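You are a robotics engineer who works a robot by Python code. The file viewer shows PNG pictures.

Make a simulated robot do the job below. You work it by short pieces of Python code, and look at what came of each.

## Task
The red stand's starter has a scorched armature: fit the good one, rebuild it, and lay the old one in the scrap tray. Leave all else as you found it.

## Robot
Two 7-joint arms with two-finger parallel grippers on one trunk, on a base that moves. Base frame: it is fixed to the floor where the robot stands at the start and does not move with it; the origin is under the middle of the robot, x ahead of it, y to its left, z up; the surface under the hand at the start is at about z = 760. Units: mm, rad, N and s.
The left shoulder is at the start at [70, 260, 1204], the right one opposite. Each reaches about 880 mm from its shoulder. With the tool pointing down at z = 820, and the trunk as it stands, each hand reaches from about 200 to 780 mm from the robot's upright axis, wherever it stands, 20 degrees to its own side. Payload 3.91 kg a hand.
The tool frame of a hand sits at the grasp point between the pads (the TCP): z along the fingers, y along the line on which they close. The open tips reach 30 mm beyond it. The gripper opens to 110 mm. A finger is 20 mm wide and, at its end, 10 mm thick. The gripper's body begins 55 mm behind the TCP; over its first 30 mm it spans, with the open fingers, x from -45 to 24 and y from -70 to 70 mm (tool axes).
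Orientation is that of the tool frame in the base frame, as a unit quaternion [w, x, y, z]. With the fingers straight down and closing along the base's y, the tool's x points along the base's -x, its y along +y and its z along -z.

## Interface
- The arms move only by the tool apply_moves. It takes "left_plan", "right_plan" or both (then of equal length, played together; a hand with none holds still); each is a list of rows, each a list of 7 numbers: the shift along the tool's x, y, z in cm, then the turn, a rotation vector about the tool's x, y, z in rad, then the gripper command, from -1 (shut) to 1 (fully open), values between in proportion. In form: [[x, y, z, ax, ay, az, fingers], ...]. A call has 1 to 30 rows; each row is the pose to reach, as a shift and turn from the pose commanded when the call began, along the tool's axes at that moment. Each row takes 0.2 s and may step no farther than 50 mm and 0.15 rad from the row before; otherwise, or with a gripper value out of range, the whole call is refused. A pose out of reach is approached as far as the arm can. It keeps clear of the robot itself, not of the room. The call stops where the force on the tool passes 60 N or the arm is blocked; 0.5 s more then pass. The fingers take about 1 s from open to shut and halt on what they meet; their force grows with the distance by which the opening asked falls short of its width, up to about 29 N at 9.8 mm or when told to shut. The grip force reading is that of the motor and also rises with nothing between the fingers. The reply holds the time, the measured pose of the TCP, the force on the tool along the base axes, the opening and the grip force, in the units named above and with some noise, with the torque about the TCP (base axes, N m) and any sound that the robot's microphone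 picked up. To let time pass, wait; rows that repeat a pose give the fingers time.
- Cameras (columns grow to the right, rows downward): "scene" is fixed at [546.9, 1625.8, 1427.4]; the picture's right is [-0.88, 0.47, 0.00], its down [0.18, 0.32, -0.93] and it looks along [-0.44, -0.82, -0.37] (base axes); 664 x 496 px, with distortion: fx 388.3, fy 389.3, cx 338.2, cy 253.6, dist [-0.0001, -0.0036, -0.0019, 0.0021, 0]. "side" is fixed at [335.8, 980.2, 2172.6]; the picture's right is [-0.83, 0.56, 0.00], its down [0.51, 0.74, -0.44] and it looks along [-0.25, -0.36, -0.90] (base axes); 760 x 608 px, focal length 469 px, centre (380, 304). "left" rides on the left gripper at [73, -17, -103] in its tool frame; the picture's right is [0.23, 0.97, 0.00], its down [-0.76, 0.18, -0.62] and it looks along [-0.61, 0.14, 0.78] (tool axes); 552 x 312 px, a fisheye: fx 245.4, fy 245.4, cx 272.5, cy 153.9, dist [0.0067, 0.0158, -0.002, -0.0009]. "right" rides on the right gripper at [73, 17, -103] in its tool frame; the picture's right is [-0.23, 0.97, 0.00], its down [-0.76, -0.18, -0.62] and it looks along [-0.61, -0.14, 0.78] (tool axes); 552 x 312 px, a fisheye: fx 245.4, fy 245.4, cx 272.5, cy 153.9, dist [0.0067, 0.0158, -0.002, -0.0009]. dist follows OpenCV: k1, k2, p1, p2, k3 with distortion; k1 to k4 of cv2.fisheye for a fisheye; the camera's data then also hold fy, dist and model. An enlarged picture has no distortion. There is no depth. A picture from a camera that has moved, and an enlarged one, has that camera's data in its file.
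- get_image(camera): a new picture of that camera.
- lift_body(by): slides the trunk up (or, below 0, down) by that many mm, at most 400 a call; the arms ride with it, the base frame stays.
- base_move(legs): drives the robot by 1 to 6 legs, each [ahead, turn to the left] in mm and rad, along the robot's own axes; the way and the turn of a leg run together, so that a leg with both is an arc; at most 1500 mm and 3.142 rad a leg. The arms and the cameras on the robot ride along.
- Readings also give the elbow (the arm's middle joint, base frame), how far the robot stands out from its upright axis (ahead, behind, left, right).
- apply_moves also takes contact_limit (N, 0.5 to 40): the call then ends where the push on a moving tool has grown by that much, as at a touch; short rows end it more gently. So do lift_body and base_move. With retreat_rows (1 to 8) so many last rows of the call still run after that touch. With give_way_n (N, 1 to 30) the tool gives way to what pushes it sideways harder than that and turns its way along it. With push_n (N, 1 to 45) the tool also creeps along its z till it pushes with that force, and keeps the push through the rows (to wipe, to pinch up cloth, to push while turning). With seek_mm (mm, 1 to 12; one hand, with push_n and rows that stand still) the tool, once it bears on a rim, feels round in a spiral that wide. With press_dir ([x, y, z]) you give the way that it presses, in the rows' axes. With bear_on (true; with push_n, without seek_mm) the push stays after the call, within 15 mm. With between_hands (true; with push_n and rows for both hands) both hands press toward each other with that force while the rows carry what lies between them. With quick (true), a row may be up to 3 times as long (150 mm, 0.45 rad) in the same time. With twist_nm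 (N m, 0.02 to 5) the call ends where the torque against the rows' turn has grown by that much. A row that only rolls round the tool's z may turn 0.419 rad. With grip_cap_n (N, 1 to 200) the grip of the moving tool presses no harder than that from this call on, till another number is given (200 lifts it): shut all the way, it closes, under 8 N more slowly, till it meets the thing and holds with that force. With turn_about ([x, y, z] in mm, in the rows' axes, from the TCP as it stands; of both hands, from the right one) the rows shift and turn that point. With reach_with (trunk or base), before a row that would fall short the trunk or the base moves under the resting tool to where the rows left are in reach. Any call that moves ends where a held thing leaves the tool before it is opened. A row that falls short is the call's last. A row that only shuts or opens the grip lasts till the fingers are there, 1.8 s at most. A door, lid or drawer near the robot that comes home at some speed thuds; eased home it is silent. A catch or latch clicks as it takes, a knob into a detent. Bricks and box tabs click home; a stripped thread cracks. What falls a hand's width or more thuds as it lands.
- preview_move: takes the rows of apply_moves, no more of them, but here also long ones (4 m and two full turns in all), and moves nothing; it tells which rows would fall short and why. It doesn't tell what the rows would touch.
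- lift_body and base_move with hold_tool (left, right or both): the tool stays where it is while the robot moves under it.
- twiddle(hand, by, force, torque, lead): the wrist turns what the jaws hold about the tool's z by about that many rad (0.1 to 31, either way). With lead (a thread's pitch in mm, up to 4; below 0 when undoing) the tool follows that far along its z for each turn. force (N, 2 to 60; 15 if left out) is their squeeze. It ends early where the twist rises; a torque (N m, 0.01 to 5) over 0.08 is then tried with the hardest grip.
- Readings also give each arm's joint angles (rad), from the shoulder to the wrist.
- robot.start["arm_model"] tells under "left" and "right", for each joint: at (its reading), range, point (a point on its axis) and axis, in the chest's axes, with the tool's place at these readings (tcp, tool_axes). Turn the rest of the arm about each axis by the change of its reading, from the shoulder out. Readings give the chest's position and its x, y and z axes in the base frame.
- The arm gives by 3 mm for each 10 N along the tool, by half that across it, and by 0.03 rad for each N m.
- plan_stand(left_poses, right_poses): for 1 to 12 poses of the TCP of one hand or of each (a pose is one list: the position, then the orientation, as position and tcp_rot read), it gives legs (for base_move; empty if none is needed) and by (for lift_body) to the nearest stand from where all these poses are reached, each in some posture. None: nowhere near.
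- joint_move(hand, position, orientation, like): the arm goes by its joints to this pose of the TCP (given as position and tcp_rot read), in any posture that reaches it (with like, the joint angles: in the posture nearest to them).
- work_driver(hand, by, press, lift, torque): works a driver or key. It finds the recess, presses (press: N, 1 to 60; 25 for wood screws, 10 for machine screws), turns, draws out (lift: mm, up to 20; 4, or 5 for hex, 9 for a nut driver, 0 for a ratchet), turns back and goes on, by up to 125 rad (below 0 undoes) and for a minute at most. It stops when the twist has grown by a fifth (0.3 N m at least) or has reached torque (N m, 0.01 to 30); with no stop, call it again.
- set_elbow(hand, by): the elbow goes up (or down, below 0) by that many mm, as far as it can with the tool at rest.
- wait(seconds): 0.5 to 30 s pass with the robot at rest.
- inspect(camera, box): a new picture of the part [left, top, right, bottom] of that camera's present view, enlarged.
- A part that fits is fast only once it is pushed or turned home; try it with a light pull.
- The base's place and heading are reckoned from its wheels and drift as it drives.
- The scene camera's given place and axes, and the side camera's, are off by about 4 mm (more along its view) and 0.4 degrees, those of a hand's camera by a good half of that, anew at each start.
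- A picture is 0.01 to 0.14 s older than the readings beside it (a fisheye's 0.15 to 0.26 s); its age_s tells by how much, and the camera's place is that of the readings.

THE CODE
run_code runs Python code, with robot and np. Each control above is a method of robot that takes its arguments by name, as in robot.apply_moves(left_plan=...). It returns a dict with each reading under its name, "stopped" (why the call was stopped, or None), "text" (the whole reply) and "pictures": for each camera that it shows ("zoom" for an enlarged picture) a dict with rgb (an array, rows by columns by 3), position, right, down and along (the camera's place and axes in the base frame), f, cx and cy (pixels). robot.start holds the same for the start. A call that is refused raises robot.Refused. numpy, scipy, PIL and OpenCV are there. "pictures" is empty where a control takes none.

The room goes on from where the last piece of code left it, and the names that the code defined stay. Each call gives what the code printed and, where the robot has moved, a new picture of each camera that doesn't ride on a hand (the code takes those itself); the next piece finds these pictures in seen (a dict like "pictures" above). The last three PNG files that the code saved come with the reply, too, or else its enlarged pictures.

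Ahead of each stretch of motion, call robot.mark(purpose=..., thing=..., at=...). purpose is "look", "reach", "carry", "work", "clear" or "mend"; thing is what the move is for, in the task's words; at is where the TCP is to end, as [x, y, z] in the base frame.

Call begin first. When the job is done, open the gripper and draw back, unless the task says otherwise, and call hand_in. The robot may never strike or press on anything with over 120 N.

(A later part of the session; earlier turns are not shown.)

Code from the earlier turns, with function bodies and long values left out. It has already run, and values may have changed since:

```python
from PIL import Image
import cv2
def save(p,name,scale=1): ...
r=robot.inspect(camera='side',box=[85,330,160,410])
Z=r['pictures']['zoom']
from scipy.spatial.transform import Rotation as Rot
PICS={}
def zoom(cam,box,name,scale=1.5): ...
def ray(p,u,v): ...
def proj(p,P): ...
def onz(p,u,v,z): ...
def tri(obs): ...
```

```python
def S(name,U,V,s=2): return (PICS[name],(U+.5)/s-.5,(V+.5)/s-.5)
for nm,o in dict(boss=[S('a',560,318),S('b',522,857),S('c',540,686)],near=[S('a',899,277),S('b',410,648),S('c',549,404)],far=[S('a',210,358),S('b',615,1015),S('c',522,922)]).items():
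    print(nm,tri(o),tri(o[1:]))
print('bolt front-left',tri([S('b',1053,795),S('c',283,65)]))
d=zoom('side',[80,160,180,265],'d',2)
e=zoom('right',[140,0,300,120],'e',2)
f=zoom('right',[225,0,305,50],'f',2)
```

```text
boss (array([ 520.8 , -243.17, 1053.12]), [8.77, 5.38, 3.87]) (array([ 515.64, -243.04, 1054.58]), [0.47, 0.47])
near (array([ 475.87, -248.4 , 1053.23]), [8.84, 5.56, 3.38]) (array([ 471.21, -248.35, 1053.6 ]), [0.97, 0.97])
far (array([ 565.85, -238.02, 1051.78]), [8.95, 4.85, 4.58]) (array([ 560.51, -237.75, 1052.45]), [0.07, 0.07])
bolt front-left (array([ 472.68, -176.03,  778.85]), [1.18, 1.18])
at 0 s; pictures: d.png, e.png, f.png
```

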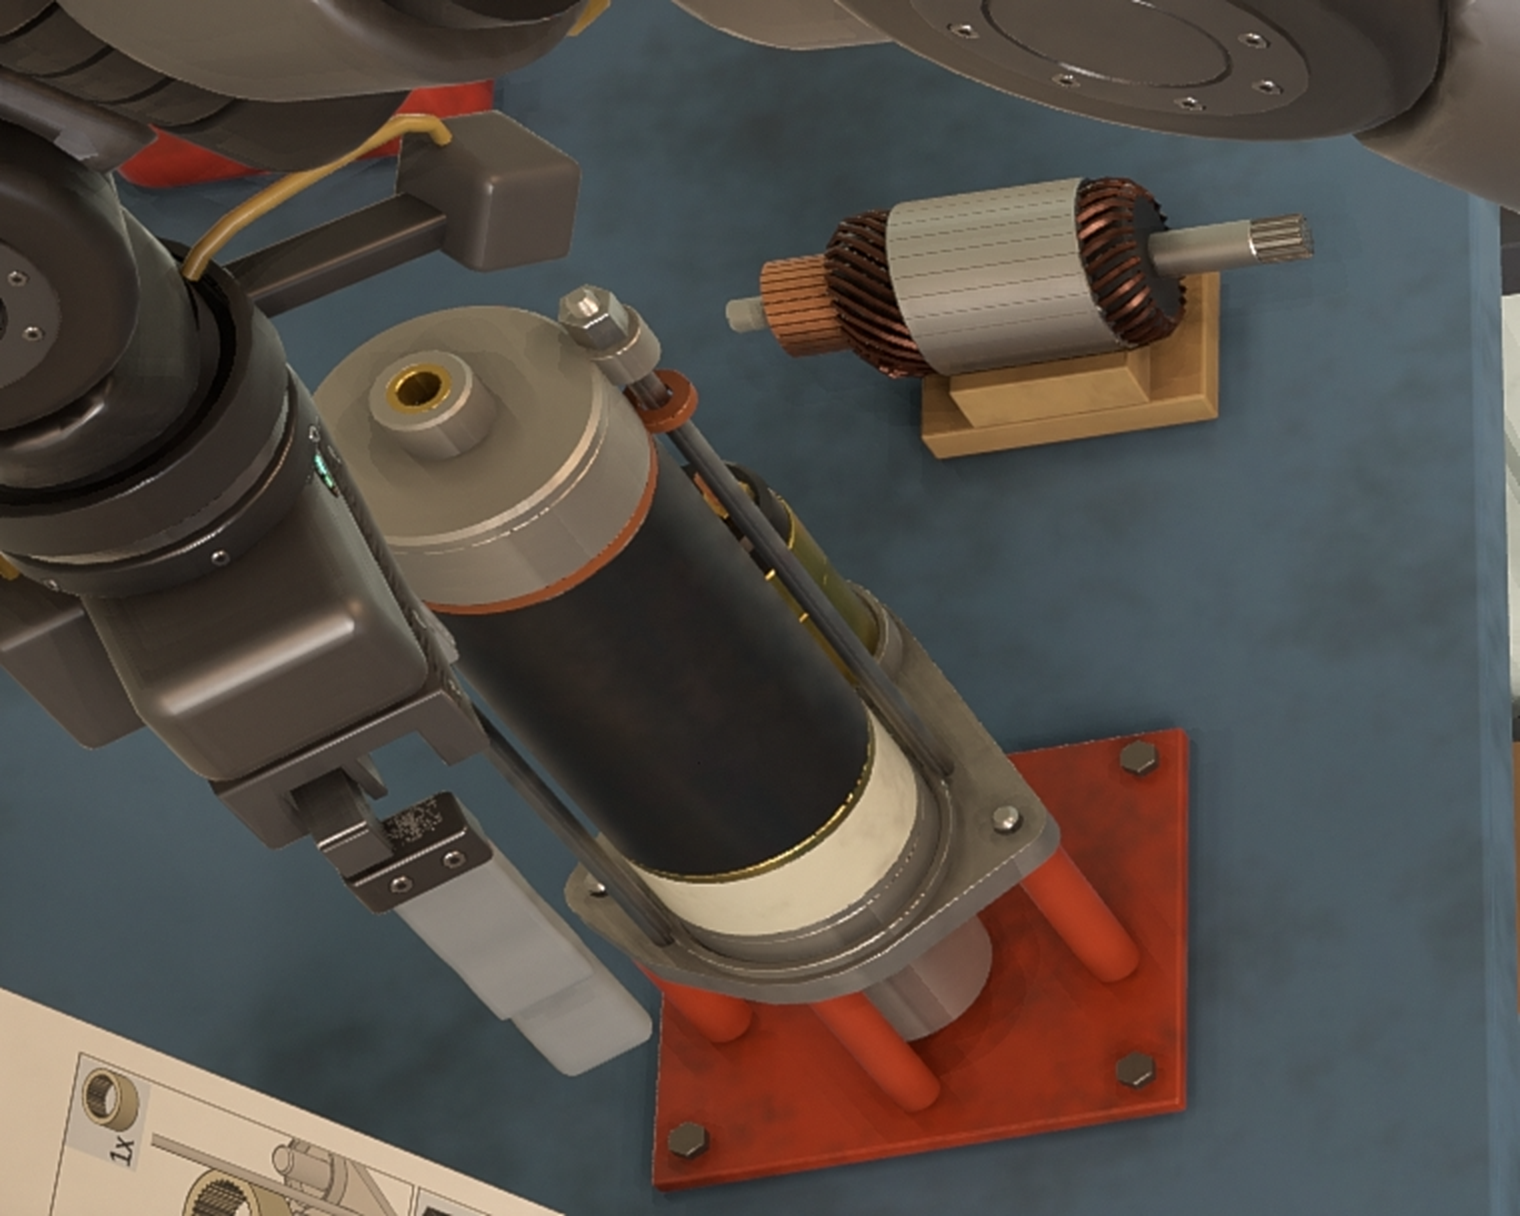

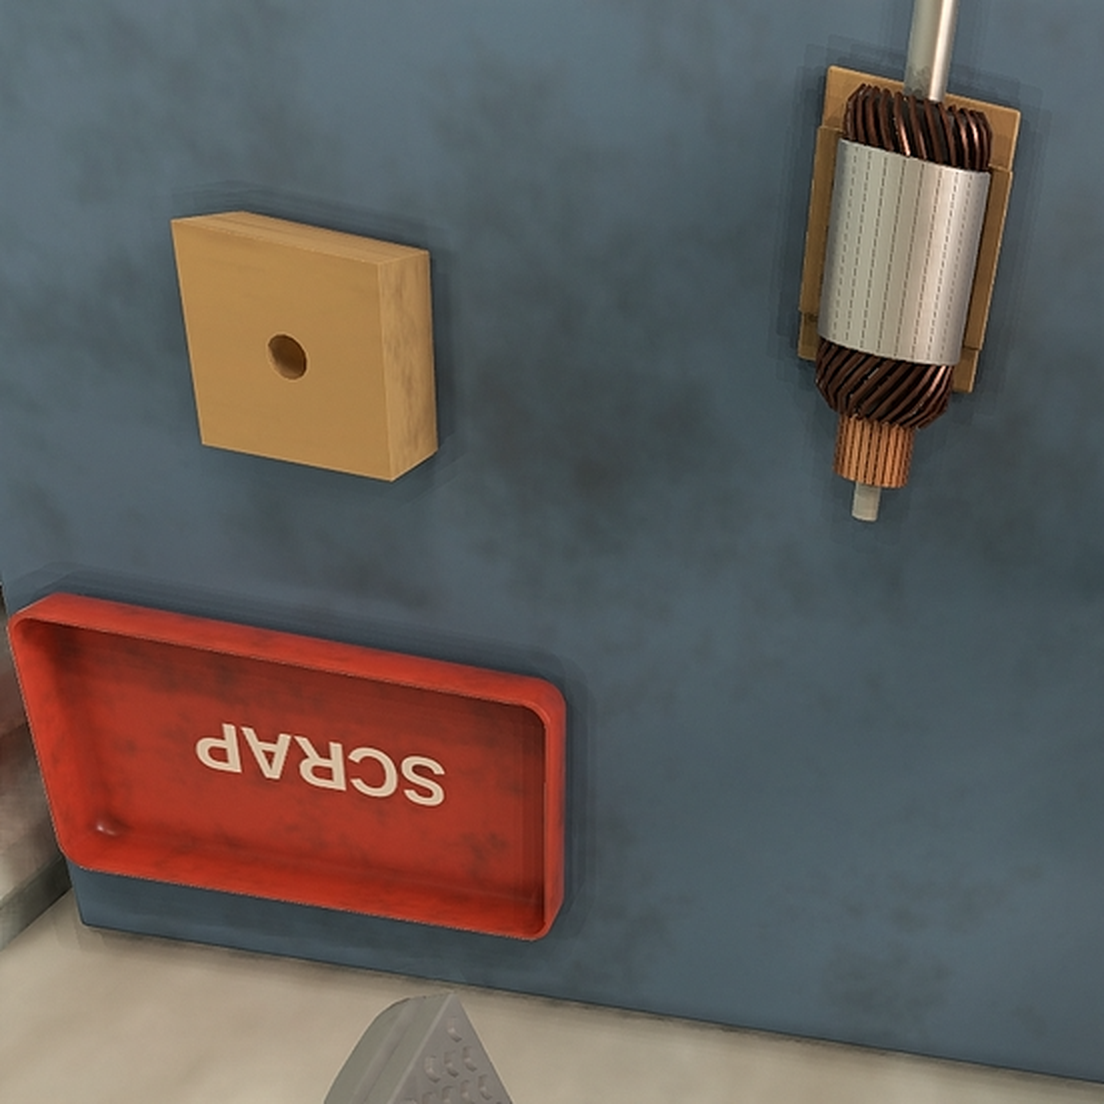

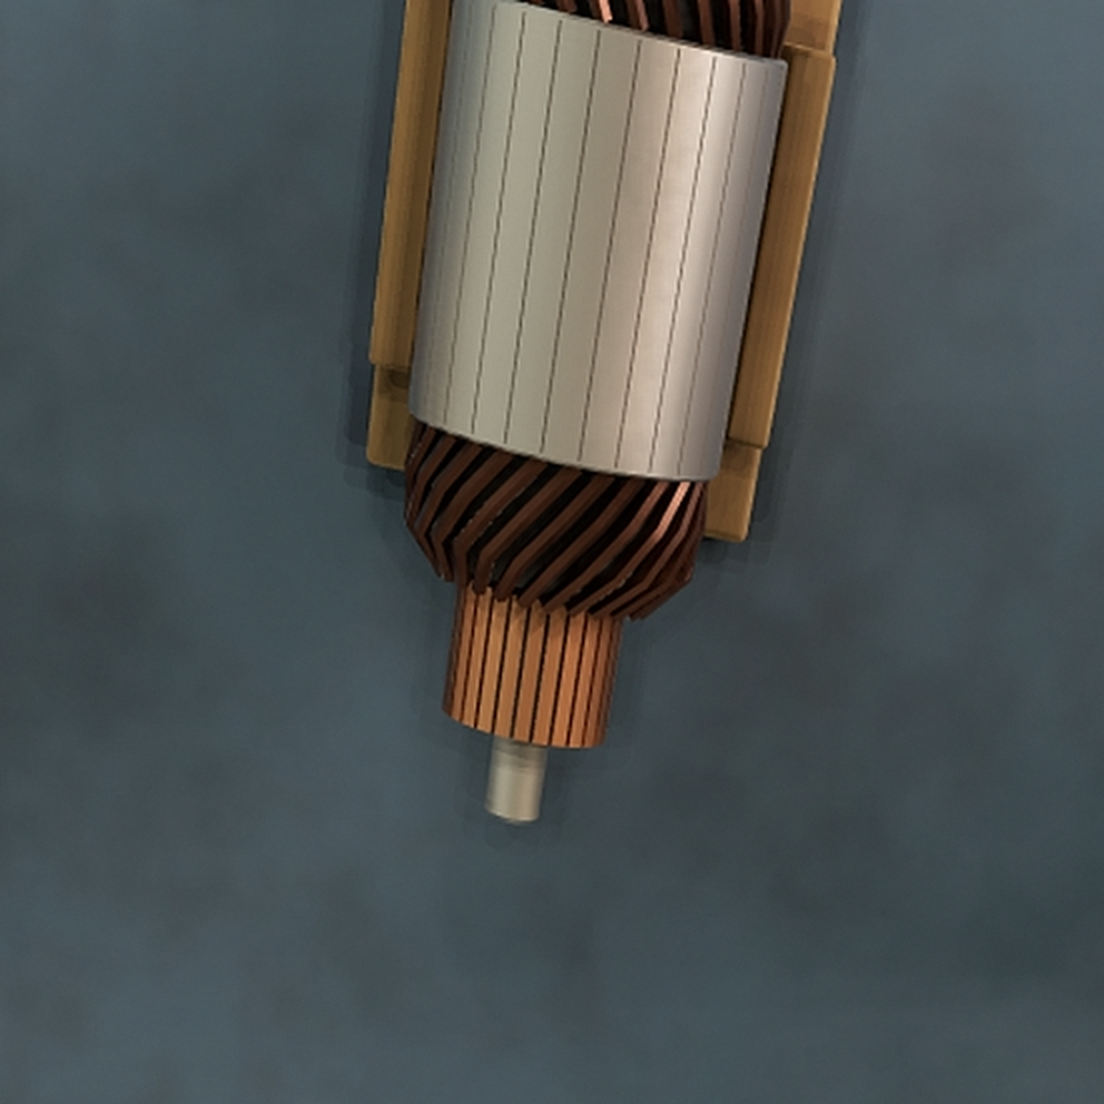

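```python
g=zoom('scene',[100,180,210,275],'g',2)
print(robot.start['arm_model'])
np.set_printoptions(precision=4,suppress=True)
for k in 'abcd': print(k,PICS[k]['position'],PICS[k]['right'],PICS[k]['down'],PICS[k]['along'])
np.set_printoptions(precision=2,suppress=True)
h=zoom('scene',[150,208,196,246],'h',2)
i_=zoom('right',[315,0,395,80],'i',2)
```

```text
{'left': {'at': [2.54207, -0.13491, -2.42618, 1.46887, -0.60633, 1.04423, -3.0065], 'range': [[-1.15192, 2.96706], [-0.40143, 2.56563], [-2.56563, 2.56563], [0.03491, 2.51327], [-1.46608, 1.46608], [-2.00713, 2.00713], [-3.00197, 3.00197]], 'point': [[69.8, 188.0, 0.0], [69.8, 260.4, 0.0], [133.3, 245.1, 92.9], [299.1, 189.4, 294.2], [460.2, 34.0, 225.2], [526.6, 25.0, 186.3], [526.6, 25.0, 131.3]], 'axis': [[0.0, -1.0, 0.0002], [-0.8257, 0.0001, 0.5641], [-0.559, 0.1344, -0.8182], [0.5989, 0.7479, -0.2863], [-0.4977, 0.0675, -0.8647], [0.1347, 0.9909, -0.0001], [-0.0003, 0.0002, 1.0]], 'slides': [False, False, False, False, False, False, False], 'tcp': [526.6, 25.0, -3.7], 'tool_axes': [[-1.0, 0.0001, -0.0003], [0.0001, 1.0, -0.0002], [0.0003, -0.0002, -1.0]]}, 'right': {'at': [-0.23038, 2.56005, 0.38362, 1.66609, -1.41843, 0.94143, 2.06909], 'range': [[-1.15192, 2.96706], [-0.40143, 2.56563], [-2.56563, 2.56563], [0.03491, 2.51327], [-1.46608, 1.46608], [-2.00713, 2.00713], [-3.00197, 3.00197]], 'point': [[69.8, -187.6, 0.1], [69.8, -259.9, 0.1], [91.5, -322.3, 92.5], [171.4, -458.0, 307.7], [395.3, -389.7, 312.1], [425.3, -444.8, 266.5], [425.3, -444.8, 211.5]], 'axis': [[0.0, -1.0, 0.0002], [-0.9736, 0.0, 0.2283], [0.1907, -0.5492, 0.8136], [-0.2482, 0.7749, 0.5813], [0.2803, -0.5169, 0.8088], [0.8789, 0.4771, 0.0004], [0.0006, -0.0004, -1.0]], 'slides': [False, False, False, False, False, False, False], 'tcp':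 [425.4, -444.9, 76.5], 'tool_axes': [[-1.0, 0.001, -0.0006], [0.001, 1.0, -0.0004], [0.0006, -0.0004, -1.0]]}}
a [ 546.9 1625.8 1427.4] [-0.88   0.475  0.   ] [ 0.1752  0.3245 -0.9295] [-0.4415 -0.818  -0.3687]
b [ 452.9    8.4 1303.4] [-0.2277  0.9738 -0.002 ] [0.7613 0.1793 0.6231] [ 0.6071  0.1404 -0.7821]
c [ 352.7 -428.3 1383.2] [ 0.228   0.9737 -0.0002] [ 0.7617 -0.1781  0.623 ] [ 0.6065 -0.1422 -0.7822]
d [ 335.8  980.2 2172.6] [-0.8267  0.5627  0.    ] [ 0.5065  0.7441 -0.4356] [-0.2451 -0.3601 -0.9001]
at 0 s; pictures: g.png, h.png, i.png
```

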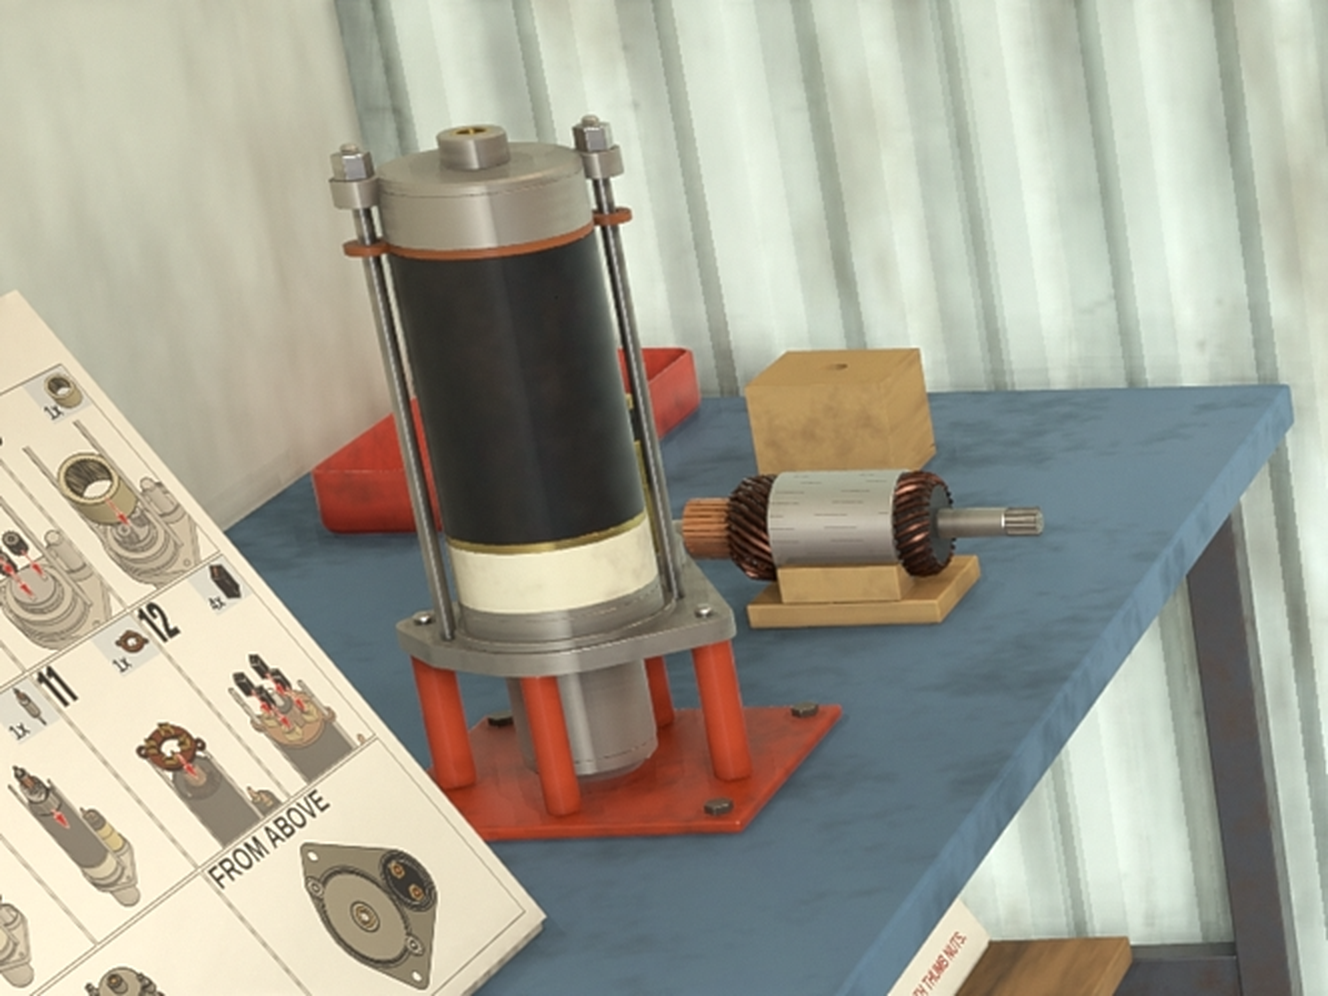

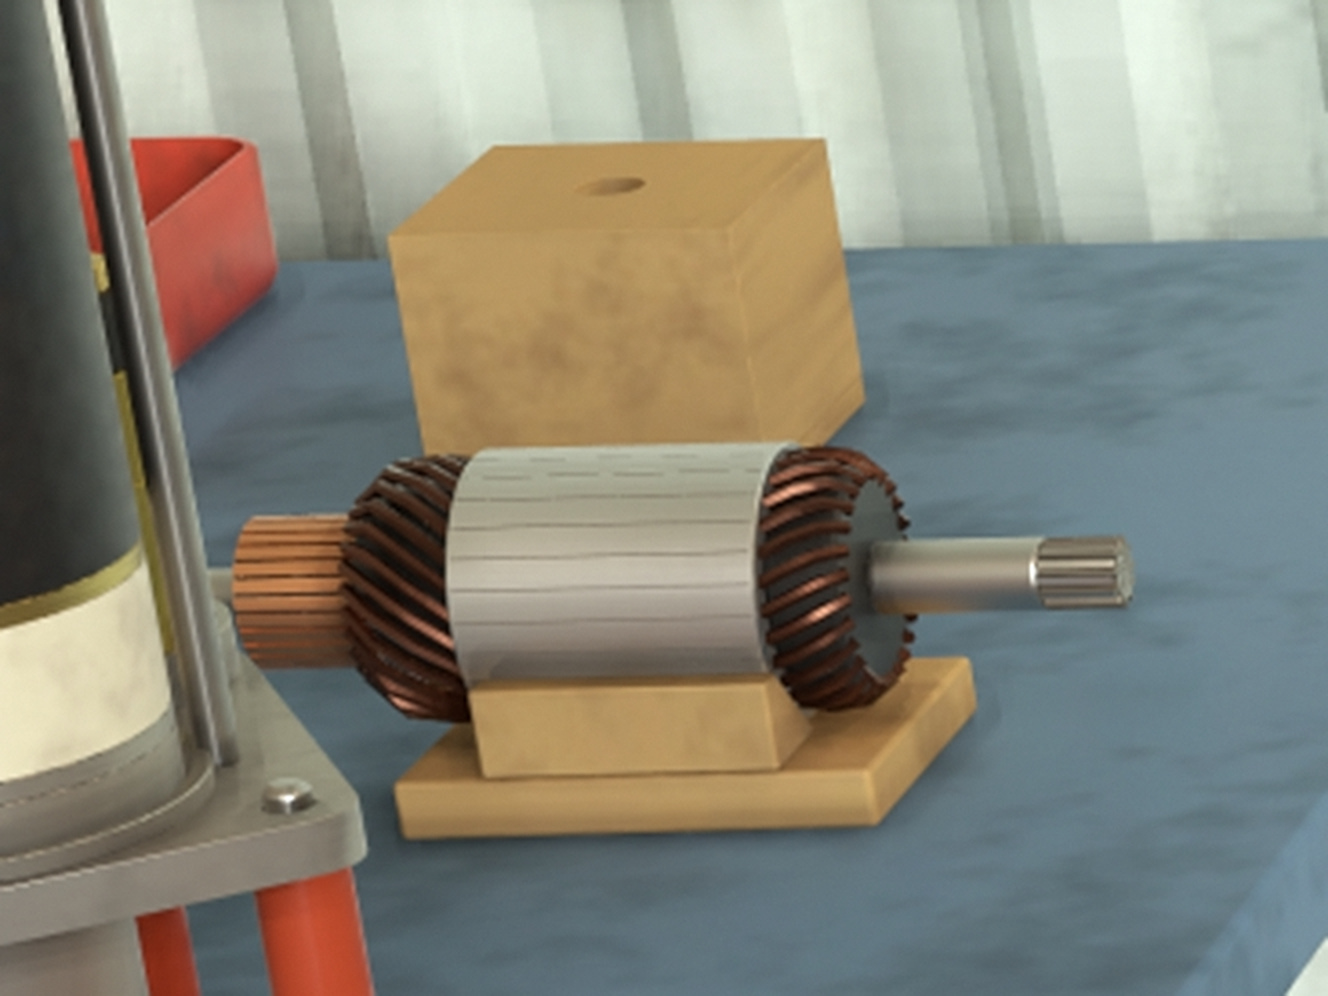

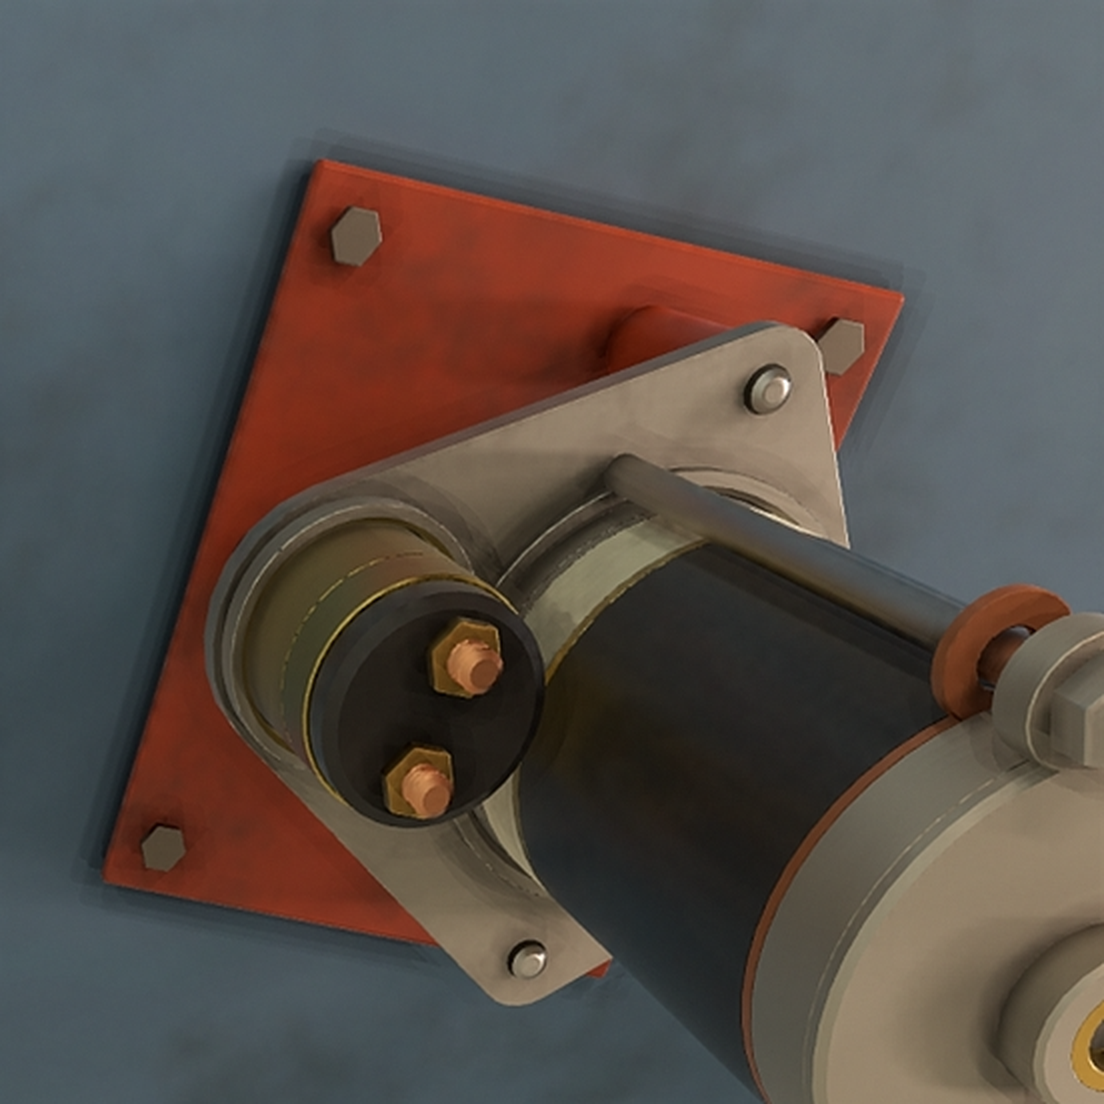

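```python
from scipy.optimize import least_squares
CAMOF={'a':'scene','g':'scene','h':'scene','b':'left','c':'right','e':'right','f':'right','i':'right','d':'side'}
OBS=[]
def ob(pt,name,U,V,s=2,sig=1.5): OBS.append((pt,name,(U+.5)/s-.5,(V+.5)/s-.5,sig/s))
for pt,l in dict(
 boss=[('a',560,318),('b',522,857),('c',540,686),('d',419,387)],
 near=[('a',899,276),('b',410,648),('c',549,404),('d',585,299)],
 far=[('a',210,357),('b',615,1015),('c',522,922)],
 bFL=[('b',1053,795),('c',283,65),('d',1136,1067),('g',718,803),('i',842,345)],
 bFR=[('b',853,632),('d',1137,756),('g',804,708),('i',357,236)],
 bBL=[('b',989,985),('d',686,1138)],
 bBR=[('i',162,848),('g',500,718)],
 pinN=[('b',921,738),('c',215,102),('d',1007,815),('h',288,787),('i',772,388)],
 pinF=[('i',529,960),('g',422,616)],
 hole=[('e',287,357),('h',611,186)],
 blkFL=[('e',379,264),('h',733,228)],blkFR=[('e',171,220),('h',825,138)],blkBL=[('e',391,481),('h',388,236)],blkBR=[('e',202,444),('h',494,146)],
 crFL=[('e',1020,108),('h',872,770),('d',1217,394),('b',563,336)],
 crBL=[('e',972,392),('h',396,783),('d',922,437),('b',548,561)],
 pinion=[('h',1123,571),('d',1303,237)],
 stub=[('e',864,517),('f',513,815),('d',733,316),('b',408,590)],
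 ).items():
    for nm,U,V in l: ob(pt,nm,U,V,sig=(4 if pt in('stub','pinion','crFL','crBL') else 1.5))
CAMS=['scene','side','left','right']
CAL={c:np.zeros(6) for c in CAMS}
def fix(p,cam,cal=None):
    x=(CAL if cal is None else cal)[cam]
    R=np.stack([p['right'],p['down'],p['along']],1); U_,_,Vt=np.linalg.svd(R); R=U_@Vt
    R2=R@Rot.from_rotvec(x[3:]).as_matrix()
    q=dict(p); q['position']=np.array(p['position'])+R@x[:3]; q['right'],q['down'],q['along']=R2.T
    return q
def P(name): return fix(PICS[name],CAMOF[name])
PTS={}
EXTRA=[]
def bundle(verbose=True):
    names=sorted({o[0] for o in OBS if sum(1 for q in OBS if q[0]==o[0])>1})
    obs=[o for o in OBS if o[0] in names]
    x0=np.concatenate([CAL[c] for c in CAMS]+[PTS[n] if n in PTS else tri([(P(o[1]),o[2],o[3]) for o in obs if o[0]==n])[0] for n in names])
    def unpack(x): return {c:x[6*i:6*i+6] for i,c in enumerate(CAMS)},{n:x[24+3*i:27+3*i] for i,n in enumerate(names)}
    def res(x):
        cal,pts=unpack(x); out=[]; cache={}
        for pt,nm,u,v,sg in obs:
            if nm not in cache: cache[nm]=fix(PICS[nm],CAMOF[nm],cal)
            p=cache[nm]; dist=np.linalg.norm(pts[pt]-p['position'])
            s=np.hypot(sg,p['f']*0.15/dist)
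            out+=list((proj(p,pts[pt])[0]-[u,v])/s)
        for c in CAMS:
            k=1 if c in('scene','side') else .55
            out+=list(cal[c][:3]/(np.array([4,4,6])*k))+list(cal[c][3:]/(np.radians(.4)*k))
        for fn in EXTRA: out+=list(np.atleast_1d(fn(pts,cal)))
        return np.array(out)
    s=least_squares(res,x0,x_scale='jac',loss='soft_l1',f_scale=2.5)
    cal,pts=unpack(s.x); CAL.update(cal); PTS.update(pts)
    C=np.linalg.inv(s.jac.T@s.jac); sd=np.sqrt(np.diag(C))
    if verbose:
        for i,c in enumerate(CAMS): print(c,cal[c][:3],np.degrees(cal[c][3:]),'sd',sd[6*i:6*i+3])
        for i,n in enumerate(names): print(n,pts[n],sd[24+3*i:27+3*i])
        r=res(s.x)[:2*len(obs)].reshape(-1,2)
        print('rms',np.sqrt((r**2).mean()),[(o[0],o[1],rr.round(1).tolist()) for o,rr in zip(obs,r) if abs(rr).max()>2.5])
EXTRA.append(lambda p,c:[(p['near'][2]-p['far'][2])/.2,(p['bFL'][2]-p['bFR'][2])/.2,(p['bFL'][2]-p['bBL'][2])/.2,(p['bFL'][2]-p['bBR'][2])/.2,(p['pinN'][2]-p['pinF'][2])/.2]+[(p['hole'][2]-p[k][2])/.3 for k in('blkFL','blkFR','blkBL','blkBR')]+list((p['boss'][:2]-(p['pinN'][:2]+p['pinF'][:2])/2)/1.0))
bundle()
```

```text
scene [1.04 1.55 9.63] [-0.06  0.19  0.06] sd [3.3  3.45 5.42]
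side [ 0.92  0.15 -3.34] [-0.21 -0.04  0.03] sd [3.32 3.29 4.08]
left [0.42 0.44 4.67] [-0.14  0.1   0.21] sd [1.74 1.61 2.49]
right [-0.61  0.67 -3.75] [-0.13 -0.2  -0.15] sd [1.95 1.67 2.72]
bBL [ 597.32 -227.54  767.15] [2.45 2.22 3.15]
bBR [ 550.67 -334.51  767.06] [2.43 2.25 3.15]
bFL [ 475.29 -174.31  767.15] [2.27 2.08 3.14]
bFR [ 429.16 -281.59  767.15] [2.29 2.15 3.15]
blkBL [ 408.76 -658.08  817.26] [2.55 3.16 3.67]
blkBR [ 381.05 -721.95  817.23] [2.61 3.46 3.71]
blkFL [ 344.41 -629.46  817.3 ] [2.52 3.03 3.65]
blkFR [ 317.08 -693.91  817.29] [2.6  3.33 3.7 ]
boss [ 518.32 -240.8  1049.54] [2.12 1.87 2.51]
crBL [ 437.2  -435.17  769.11] [2.44 2.74 3.48]
crFL [ 355.48 -397.17  768.55] [2.4  2.78 3.49]
far [ 563.09 -235.78 1048.93] [2.17 1.88 2.51]
hole [ 362.79 -675.85  817.28] [2.56 3.23 3.68]
near [ 473.42 -246.14 1048.94] [2.09 1.87 2.5 ]
pinF [ 571.85 -264.11  840.18] [2.35 2.07 2.93]
pinN [ 464.97 -217.67  840.2 ] [2.21 2.   2.92]
pinion [ 302.89 -413.58  797.21] [2.43 3.8  3.6 ]
stub [ 466.41 -485.75  799.27] [2.48 2.54 3.69]
rms 0.8401734355916413 [('crFL', 'b', [-3.4, -2.5])]
at 0 s; pictures: none, as the robot has not moved
```

```python
def Z(name,U,V,z,s=2): return onz(P(name),(U+.5)/s-.5,(V+.5)/s-.5,z)
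for nm,U,V in [('trayFL',552,685),('trayFR',10,612),('trayBL',543,938),('trayBR',60,866)]: print(nm,Z('e',U,V,795))
print('scrap text',Z('e',320,765,763))
print('bench back right',Z('e',85,925,760),'back edge',Z('e',1100,1082,760),'right edge',Z('e',2,590,760))
print('front edge',Z('d',1470,200,760),Z('d',1490,1200,760), Z('g',1285,385,760))
print('poster corner',Z('c',582,290,762))
def tr2(l): return tri([(P(n),(U+.5)/2-.5,(V+.5)/2-.5) for n,U,V in l])
# heights on the starter from the scene view: intersect with the vertical through the stud
def zat(name,U,V,xy,s=2):
    o,d=ray(P(name),(U+.5)/s-.5,(V+.5)/s-.5); t=((np.array(xy[:2])-o[:2])@d[:2])/(d[:2]@d[:2]); X=o+t*d; 
    n=np.array([-d[1],d[0]])/np.linalg.norm(d[:2]); return round(X[2],1), round(float((X[:2]-np.array(xy[:2]))@n),1)
N=PTS['near']
for nm,U,V in [('nut top L',850,307),('nut top R',957,296),('nut bot R',967,362),('ear top R',984,366),('ear bot R',997,432),('plate top R',1018,543),('plate bot R',1021,565),('stud L',908,480),('stud R',962,480)]: print(nm,zat('a',U,V,N))
B=PTS['boss']
for nm,U,V in [('boss L',462,333),('boss R',660,315),('boss bot R',674,395),('cap top L',287,440),('cap top R',878,395),('cap bot R',910,575),('yoke top R',914,600)]: print(nm,zat('a',U,V,B))
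for nm,U,V in [('yoke bot R',644,512),('ring bot R',658,575),('ring top R',645,520)]: print(nm,zat('g',U,V,B))
# armature stations along its axis
A0=PTS['pinion'];A1=PTS['stub']; ax=(A1-A0); ax[2]=0; ax/=np.linalg.norm(ax); print(ax,np.degrees(np.arctan2(ax[1],ax[0])))
def st(name,U,V,z=798):
    X=Z(name,U,V,z); d=X-A0; return round(d@ax,1), round(ax[0]*d[1]-ax[1]*d[0],1)
for nm,U,V in [('core L lo',840,140),('core R lo',989,173),('core L hi',818,338),('core R hi',960,366),('wind lo',905,92),('shaft L',912,20),('shaft R',955,20)]: print(nm,st('e',U,V))
for nm,U,V in [('core L hi',410,413),('core R hi',720,478),('com L lo',457,590),('com R lo',622,620),('com L hi',443,710),('com R hi',606,745),('stub L',485,808),('stub R',540,818)]: print(nm,st('f',U,V))
```

```text
trayFL [ 500.59 -636.58  795.  ]
trayFR [ 420.09 -848.15  795.  ]
trayBL [ 614.59 -690.36  795.  ]
trayBR [ 526.69 -899.86  795.  ]
scrap text [ 518.67 -771.23  763.  ]
bench back right [ 569.17 -935.71  760.  ] back edge [ 785.97 -435.51  760.  ] right edge [ 415.23 -870.41  760.  ]
front edge [ 250.39 -434.63  760.  ] [406.28 -76.34 760.  ] [ 121.59 -729.76  760.  ]
poster corner [549.1  -87.66 762.  ]
nut top L (np.float64(1045.4), 7.3)
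nut top R (np.float64(1045.6), -6.9)
nut bot R (np.float64(1035.8), -6.7)
ear top R (np.float64(1035.0), -8.8)
ear bot R (np.float64(1025.2), -8.9)
plate top R (np.float64(1008.6), -9.1)
plate bot R (np.float64(1005.3), -8.9)
stud L (np.float64(1019.4), 3.9)
stud R (np.float64(1018.7), -3.2)
boss L (np.float64(1048.1), 12.7)
boss R (np.float64(1048.0), -12.8)
boss bot R (np.float64(1036.4), -12.7)
cap top L (np.float64(1035.5), 37.3)
cap top R (np.float64(1033.7), -39.0)
cap bot R (np.float64(1007.0), -38.8)
yoke top R (np.float64(1003.3), -38.7)
yoke bot R (np.float64(879.6), -37.6)
ring bot R (np.float64(851.0), -38.5)
ring top R (np.float64(876.1), -37.4)
[ 0.91 -0.4   0.  ] -23.816477419414923
core L lo (np.float64(62.0), np.float64(-27.0))
core R lo (np.float64(61.4), np.float64(25.7))
core L hi (np.float64(121.3), np.float64(-26.8))
core R hi (np.float64(120.3), np.float64(27.2))
wind lo (np.float64(45.1), np.float64(-7.1))
shaft L (np.float64(26.5), np.float64(-8.0))
shaft R (np.float64(23.8), np.float64(6.1))
core L hi (np.float64(120.2), np.float64(-26.9))
core R hi (np.float64(119.8), np.float64(27.1))
com L lo (np.float64(145.0), np.float64(-15.2))
com R lo (np.float64(144.2), np.float64(14.3))
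com L hi (np.float64(164.4), np.float64(-15.0))
com R hi (np.float64(164.5), np.float64(15.0))
stub L (np.float64(179.0), np.float64(-5.1))
stub R (np.float64(178.8), np.float64(5.1))
at 0 s; pictures: none, as the robot has not moved
```

```python
AM=robot.start['arm_model']
def fk(hand,q,full=False):
    m=AM[hand]; R=np.eye(3); t=np.zeros(3); pts=[]; axs=[]
    for i in range(7):
        a=np.array(m['axis'][i]); a=a/np.linalg.norm(a); p=np.array(m['point'][i])
        pts.append(R@p+t); axs.append(R@a)
        Ri=Rot.from_rotvec(a*(q[i]-m['at'][i])).as_matrix(); ti=p-Ri@p
        t=R@ti+t; R=R@Ri
    T=R@np.array(m['tcp'])+t; RT=R@np.array(m['tool_axes']).T
    return (T,RT,np.array(pts),np.array(axs)) if full else (T,RT)
def Rz(a): return Rot.from_rotvec([0,0,a]).as_matrix()
def RV(v): return Rot.from_rotvec(v).as_matrix()
D=np.diag([-1.,1,-1])
def Rd(yawdeg): return Rz(np.radians(yawdeg))@D
TH=-23.6
ex=Rz(np.radians(TH))[:,0]; ey=Rz(np.radians(TH))[:,1]; ez=np.array([0,0,1.])
def ik(hand,p,R,q0,chest=(0,0,1204.8),hd=0,iters=80,center=0.02):
    Rc=Rz(np.radians(hd)); p=Rc.T@(np.array(p,float)-chest); R=Rc.T@R
    rg=np.array(AM[hand]['range']); q=np.clip(np.array(q0,float),rg[:,0],rg[:,1]); mid=rg.mean(1); hw=(rg[:,1]-rg[:,0])/2
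    for it in range(iters):
        T,RT,pts,axs=fk(hand,q,True)
        e=np.concatenate([(p-T)/300,Rot.from_matrix(R@RT.T).as_rotvec()])
        J=np.concatenate([np.cross(axs,T-pts).T/300,axs.T])
        Ji=J.T@np.linalg.inv(J@J.T+1e-3*np.eye(6))
        gq=-((q-mid)/hw)**5
        dq=Ji@e+(np.eye(7)-Ji@J)@gq*(center*10 if it<iters-10 else 0)
        n=np.abs(dq).max(); 
        if n>.3: dq*=.3/n
        q=np.clip(q+dq,rg[:,0],rg[:,1])
    T,RT,pts,axs=fk(hand,q,True)
    return q,np.linalg.norm(p-T),np.linalg.norm(Rot.from_matrix(R@RT.T).as_rotvec()),Rc@pts[3]+chest
def iks(hand,p,R,n=12,**k):
    rg=np.array(AM[hand]['range']); rs=np.random.RandomState(0); out=[]
    for i in range(n):
        q,ep,er,el=ik(hand,p,R,AM[hand]['at'] if i==0 else rs.uniform(rg[:,0],rg[:,1]),**k)
        if ep<2 and er<.01 and not any(np.abs(q-o[0]).max()<.3 for o in out): out.append((q,el,np.minimum(q-rg[:,0],rg[:,1]-q).min(),i))
    return out
for hd in (0,-24):
  for hand,nm,p,R in [('right','nut',[473,-246,1068],Rd(TH)),('right','top',[518,-241,1230],Rd(TH)),('left','ins',[518,-241,1040],Rd(-45)),('left','instop',[518,-241,1230],Rd(-45)),('right','park',[600,-470,792],Rd(TH)),('right','block',[363,-676,945],Rd(-45))]:
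    print(hd,hand,nm)
    for o in iks(hand,p,R,n=8,hd=hd): print('    ',o[0],o[1].round(),round(o[2],2),o[3])
```

```text
0 right nut
     [ 2.22  0.57 -2.1   2.04 -1.2   0.41 -2.9 ] [ 344. -443. 1394.] 0.1 5
0 right top
0 left ins
0 left instop
0 right park
     [ 1.33  0.67 -1.66  0.82 -1.27  0.03  2.14] [ 376. -471. 1128.] 0.2 2
     [ 0.68  0.22  0.46  1.11 -0.49 -1.84  0.39] [ 321. -356.  937.] 0.17 7
0 right block
     [-0.43  1.92 -0.06  1.57 -1.06  0.32  2.5 ] [ 150. -617. 1307.] 0.41 0
-24 right nut
     [ 2.29 -0.09 -2.36  1.6  -0.69  0.69 -3.  ] [ 252. -336. 1435.] 0.0 1
-24 right top
-24 left ins
-24 left instop
-24 right park
-24 right block
     [ 1.76  0.71 -2.02  1.06 -1.35  0.28  2.29] [ 141. -595. 1249.] 0.11 2
at 0 s; pictures: none, as the robot has not moved
```

```python
def rodr(a,t):
    K=np.array([[0,-a[2],a[1]],[a[2],0,-a[0]],[-a[1],a[0],0]]); return np.eye(3)+np.sin(t)*K+(1-np.cos(t))*K@K
_M={h:(np.array(AM[h]['axis'])/np.linalg.norm(AM[h]['axis'],axis=1)[:,None],np.array(AM[h]['point']),np.array(AM[h]['at']),np.array(AM[h]['tcp']),np.array(AM[h]['tool_axes']).T) for h in AM}
def fk(hand,q,full=False):
    A,Pn,at,tcp,TA=_M[hand]; R=np.eye(3); t=np.zeros(3); pts=[]; axs=[]
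    for i in range(7):
        pts.append(R@Pn[i]+t); axs.append(R@A[i]); Ri=rodr(A[i],q[i]-at[i]); t=R@(Pn[i]-Ri@Pn[i])+t; R=R@Ri
    return (R@tcp+t,R@TA,np.array(pts),np.array(axs)) if full else (R@tcp+t,R@TA)
def ik(hand,p,R,q0,chest=(0,0,1204.8),hd=0,w=0.02):
    Rc=Rz(np.radians(hd)); p=Rc.T@(np.array(p,float)-chest); R=Rc.T@R
    rg=np.array(AM[hand]['range']); q=np.clip(np.array(q0,float),rg[:,0]+1e-3,rg[:,1]-1e-3); mid=rg.mean(1); hw=(rg[:,1]-rg[:,0])/2
    def f(q):
        T,RT=fk(hand,q); return np.concatenate([(T-p)/300,(RT-R).ravel()*.7,w*((q-mid)/hw)**4])
    def jac(q):
        T,RT,pts,axs=fk(hand,q,True)
        return np.concatenate([np.cross(axs,T-pts).T/300,np.stack([np.cross(a,RT.T).T.ravel()*.7 for a in axs],1),np.diag(w*4*((q-mid)/hw)**3/hw)])
    q=least_squares(f,q,jac,bounds=(rg[:,0],rg[:,1]),max_nfev=60).x
    T,RT,pts,axs=fk(hand,q,True)
    return q,np.linalg.norm(p-T),np.linalg.norm(Rot.from_matrix(R@RT.T).as_rotvec()),Rc@pts[3]+chest
for h in AM:
    T,RT,pts,axs=fk(h,AM[h]['at'],True); print(h,np.linalg.norm(np.diff(pts,axis=0),axis=1))
for hd in (0,-24):
  for hand,nm,p,R in [('right','nut',[473,-246,1068],Rd(TH)),('right','top',[518,-241,1230],Rd(TH)),('left','ins',[518,-241,1040],Rd(-60)),('left','instop',[518,-241,1230],Rd(-60)),('right','park',[600,-470,792],Rd(TH)),('right','block',[363,-676,945],Rd(-45))]:
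    print(hd,hand,nm)
    for o in iks(hand,p,R,n=10,hd=hd): print('    ',o[0],o[1].round(),round(o[2],2),o[3])
```

```text
left [ 72.4  113.56 266.67 234.23  77.48  55.  ]
right [ 72.3  113.59 266.66 234.13  77.56  55.  ]
0 right nut
     [ 2.26  0.55 -2.17  2.04 -1.13  0.43 -2.89] [ 339. -436. 1406.] 0.11 1
0 right top
     [ 2.49  0.37 -2.21  1.59 -1.36  0.83  3.  ] [ 303. -375. 1482.] 0.0 2
0 left ins
0 left instop
0 right park
     [ 1.41  0.67 -1.89  0.89 -1.16  0.16  2.25] [ 379. -471. 1145.] 0.31 2
     [ 1.45  0.08  2.01  0.89  1.16  0.16 -2.19] [ 440. -318. 1145.] 0.31 6
     [ 0.65  0.24  0.27  1.15  0.07 -1.83 -0.02] [ 314. -358.  931.] 0.17 7
0 right block
     [-0.43  1.94 -0.11  1.57 -1.01  0.34  2.52] [ 154. -614. 1315.] 0.46 0
     [2.41 0.72 2.44 1.65 0.07 0.51 3.  ] [ 269. -525. 1390.] 0.0 4
-24 right nut
     [ 2.29 -0.09 -2.37  1.6  -0.68  0.7  -3.  ] [ 251. -335. 1436.] 0.0 1
     [ 2.03  0.04 -1.88  1.49 -1.32  0.48  3.  ] [ 280. -391. 1364.] 0.0 2
-24 right top
     [ 2.38 -0.27 -2.37  0.98 -1.2   1.2   2.71] [ 248. -262. 1450.] 0.13 2
-24 left ins
     [ 2.02 -0.15 -2.09  1.22 -1.16  0.61  2.33] [ 446.   -5. 1351.] 0.25 2
-24 left instop
     [ 2.41 -0.31 -2.43  0.99 -1.02  1.25  2.24] [ 349.  -16. 1452.] 0.09 2
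-24 right park
-24 right block
     [-1.15  2.55  0.49  1.24 -0.86  0.58  2.61] [ 155. -573. 1311.] 0.0 0
     [ 1.82  0.7  -2.18  1.11 -1.25  0.37  2.35] [ 143. -592. 1265.] 0.22 2
     [ 1.8   0.05  2.1   1.14  1.16  0.43 -2.42] [ 278. -457. 1276.] 0.3 6
at 0 s; pictures: none, as the robot has not moved
```

```python
import copy
def iks_free(hand,p,R,n=14,**k):
    old=copy.deepcopy(AM[hand]['range']); AM[hand]['range'][6]=[-9,9]
    o=iks(hand,p,R,n=n,**k); AM[hand]['range']=old
    out=[]
    for q,el,m,i in o:
        q=q.copy(); q[6]=(q[6]+np.pi)%(2*np.pi)-np.pi
        if not any(np.abs(q[:6]-x[0][:6]).max()<.3 for x in out): out.append((q,el,m,i))
    return out
for hd,lift in ((0,100),(0,220),(-20,100),(-20,220)):
  print('=====',hd,lift)
  for hand,nm,p,R in [('right','nut',[473,-246,1068],Rd(0)),('right','top',[518,-241,1230],Rd(0)),('left','ins',[518,-241,1040],Rd(0)),('left','instop',[518,-241,1230],Rd(0)),('right','park',[430,-350,792],Rd(0))]:
    print(hand,nm)
    for o in iks_free(hand,p,R,hd=hd,chest=(0,0,1204.8+lift)): print('    ',o[0],o[1].round(),round(o[2],2),o[3])
```

```text
===== 0 100
right nut
     [-1.14  2.57  1.01  2.05 -1.13  0.17  2.98] [ 379. -444. 1427.] 0.0 0
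     [ 1.99  0.58 -2.12  2.04 -1.14  0.17  2.98] [ 379. -445. 1424.] 0.32 1
right top
     [ 2.35  0.46 -2.21  1.79 -1.18  0.61  2.8 ] [ 333. -404. 1537.] 0.28 1
     [ 2.5  -0.4   2.55  1.82  0.87  0.69 -2.81] [ 302. -128. 1575.] 0.0 11
left ins
left instop
right park
     [ 1.11  0.83 -1.79  1.68 -1.04 -0.36  2.35] [ 316. -519. 1176.] 0.43 1
     [ 1.38 -0.29  2.27  1.7   0.84 -0.27 -2.95] [ 429. -175. 1215.] 0.11 6
     [ 0.08  0.05  0.17  1.75  0.15 -1.84 -0.32] [ 130. -286.  931.] 0.17 7
===== 0 220
right nut
     [ 1.65  0.58 -2.07  1.92 -1.12 -0.08  2.87] [ 402. -443. 1438.] 0.34 1
right top
     [ 2.07  0.51 -2.14  1.86 -1.15  0.32  2.87] [ 379. -422. 1574.] 0.32 1
left ins
left instop
right park
     [ 0.74  0.68 -1.48  1.24 -0.9  -0.42  1.95] [ 284. -475. 1197.] 0.56 1
     [ 1.03 -0.27  2.09  1.27  0.79 -0.32 -2.58] [ 381. -186. 1220.] 0.13 6
     [ 0.15  0.22  0.15  1.24 -0.92 -1.33  0.72] [ 155. -347. 1065.] 0.55 7
===== -20 100
right nut
     [ 1.92  0.1  -2.07  1.63 -1.09  0.32  2.74] [ 312. -402. 1423.] 0.37 1
right top
     [ 2.23 -0.04 -2.17  1.33 -1.12  0.79  2.57] [ 280. -336. 1524.] 0.34 1
left ins
     [ 1.8  -0.26 -2.09  1.06 -1.15  0.47 -3.  ] [ 444.  -16. 1370.] 0.14 0
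     [ 1.94 -0.32 -2.41  1.19 -0.74  0.64 -2.72] [ 424.  -26. 1410.] 0.0 5
left instop
     [ 2.22 -0.31 -2.25  1.04 -1.08  0.96 -2.98] [ 383.  -11. 1502.] 0.09 0
     [ 2.3  -0.32 -2.42  1.16 -0.72  1.03 -2.72] [ 368.   -6. 1522.] 0.0 5
right park
     [ 1.23  0.33 -1.89  1.29 -1.07 -0.2   2.19] [ 268. -473. 1173.] 0.39 1
     [ 0.34 -0.03 -0.3   1.41  0.43 -1.76 -0.47] [ 129. -303.  959.] 0.25 7
===== -20 220
right nut
     [ 1.64  0.09 -2.05  1.5  -1.11  0.1   2.64] [ 331. -405. 1436.] 0.36 1
right top
     [ 1.99  0.01 -2.1   1.4  -1.11  0.5   2.62] [ 316. -366. 1564.] 0.35 1
left ins
     [ 1.49 -0.3  -2.06  0.81 -1.17  0.26  3.1 ] [ 438.  -29. 1384.] 0.1 0
     [ 0.71 -0.36 -0.58  1.06  0.49 -1.87  0.54] [ 335.   -3. 1177.] 0.04 3
     [ 1.68 -0.39 -2.56  1.03 -0.64  0.55 -2.72] [ 425.  -46. 1438.] 0.0 5
     [ 0.9  -0.4  -0.06  0.67 -1.33 -1.77  2.03] [ 377.  -20. 1233.] 0.0 7
left instop
     [ 1.96 -0.26 -2.12  1.11 -1.13  0.62 -2.96] [ 430.  -11. 1545.] 0.14 0
     [ 2.08 -0.31 -2.37  1.22 -0.76  0.76 -2.72] [ 410.  -16. 1577.] 0.0 5
right park
     [ 0.85  0.18 -1.41  0.7  -0.99 -0.43  1.55] [ 234. -403. 1180.] 0.47 1
     [ 1.06 -0.4   2.12  0.84  0.7   0.07 -2.54] [ 305. -256. 1234.] 0.0 6
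     [ 0.56  0.13 -0.54  0.78 -0.86 -1.07  0.86] [ 175. -375. 1120.] 0.53 7
at 0 s; pictures: none, as the robot has not moved
```

```python
sideP=fix(robot.start['pictures']['side'],'side'); sceneP=fix(robot.start['pictures']['scene'],'scene')
def BE(X): return np.array([X@ex,X@ey,X[2]])
for uv in [(225,222),(250,219),(350,203)]: print('wall side',BE(onz(sideP,*uv,0)))
for uv in [(225,324),(260,322),(400,315),(450,312)]: print('wall scene',BE(onz(sceneP,*uv,0)))
for UV in [(752,45),(745,160),(735,215)]: print('wall left cam',BE(Z('b',*UV,0)))
print('poster',[BE(onz(sideP,*uv,762)) for uv in[(154,280),(142,403)]],'sand',BE(onz(sideP,171,356,780)))
def q2R(q): return Rot.from_quat([q[1],q[2],q[3],q[0]]).as_matrix()
def R2q(R):
    x,y,z,w=Rot.from_matrix(R).as_quat(); return [float(w),float(x),float(y),float(z)]
ST={'last':robot.start}
def pose(h,r=None):
    r=r or ST['last']; return np.array(r[h+'_position'],float),q2R(r[h+'_tcp_rot'])
CMD={'left':(np.array([526.4,24.2,1199.9]),Rd(0)),'right':(np.array([425.5,-444.9,1279.9]),Rd(0))}
GR={'left':1.,'right':1.}
def row(base,p,R,g):
    p0,R0=base; return [float(v) for v in list(R0.T@(np.array(p)-p0)/10)+list(Rot.from_matrix(R0.T@R).as_rotvec())+[g]]
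for h,tg in [('right',([473,-246,1130],Rd(10))),('right',([473,-246,1130],Rd(90))),('right',([473,-246,1068],Rd(90))),('right',([563,-236,1068],Rd(90)))]:
    r=robot.preview_move(**{h+'_plan':[row(CMD[h],*tg,1)]}); print(r['text'])
print(r.keys())
```

```text
wall side [ 484.26 -653.47    0.  ]
wall side [ 344.99 -648.      0.  ]
wall side [-225.84 -653.65    0.  ]
wall scene [ 420.84 -635.54    0.  ]
wall scene [ 185.26 -641.62    0.  ]
wall scene [-795.78 -651.84    0.  ]
wall scene [-1163.19  -661.85     0.  ]
wall left cam [ 266.57 -650.87    0.  ]
wall left cam [ 338.68 -649.46    0.  ]
wall left cam [ 380.57 -654.53    0.  ]
poster [array([534.49, 135.29, 762.  ]), array([561.86, 561.87, 762.  ])] sand [468.88 432.98 780.  ]
every row is in reach
every row is in reach
every row is in reach
right hand would fall short: row 1 (row 1: joint 2, 5 at its end (1 is at the shoulder); short by 70.0 mm and 0.332 rad; another posture of the arm reaches the last pose; with reach_with the robot looks for a place from which the rows are in reach)
dict_keys(['stopped', 'text', 'right hand would fall short', 'pictures'])
at 0 s; pictures: scene, side
```

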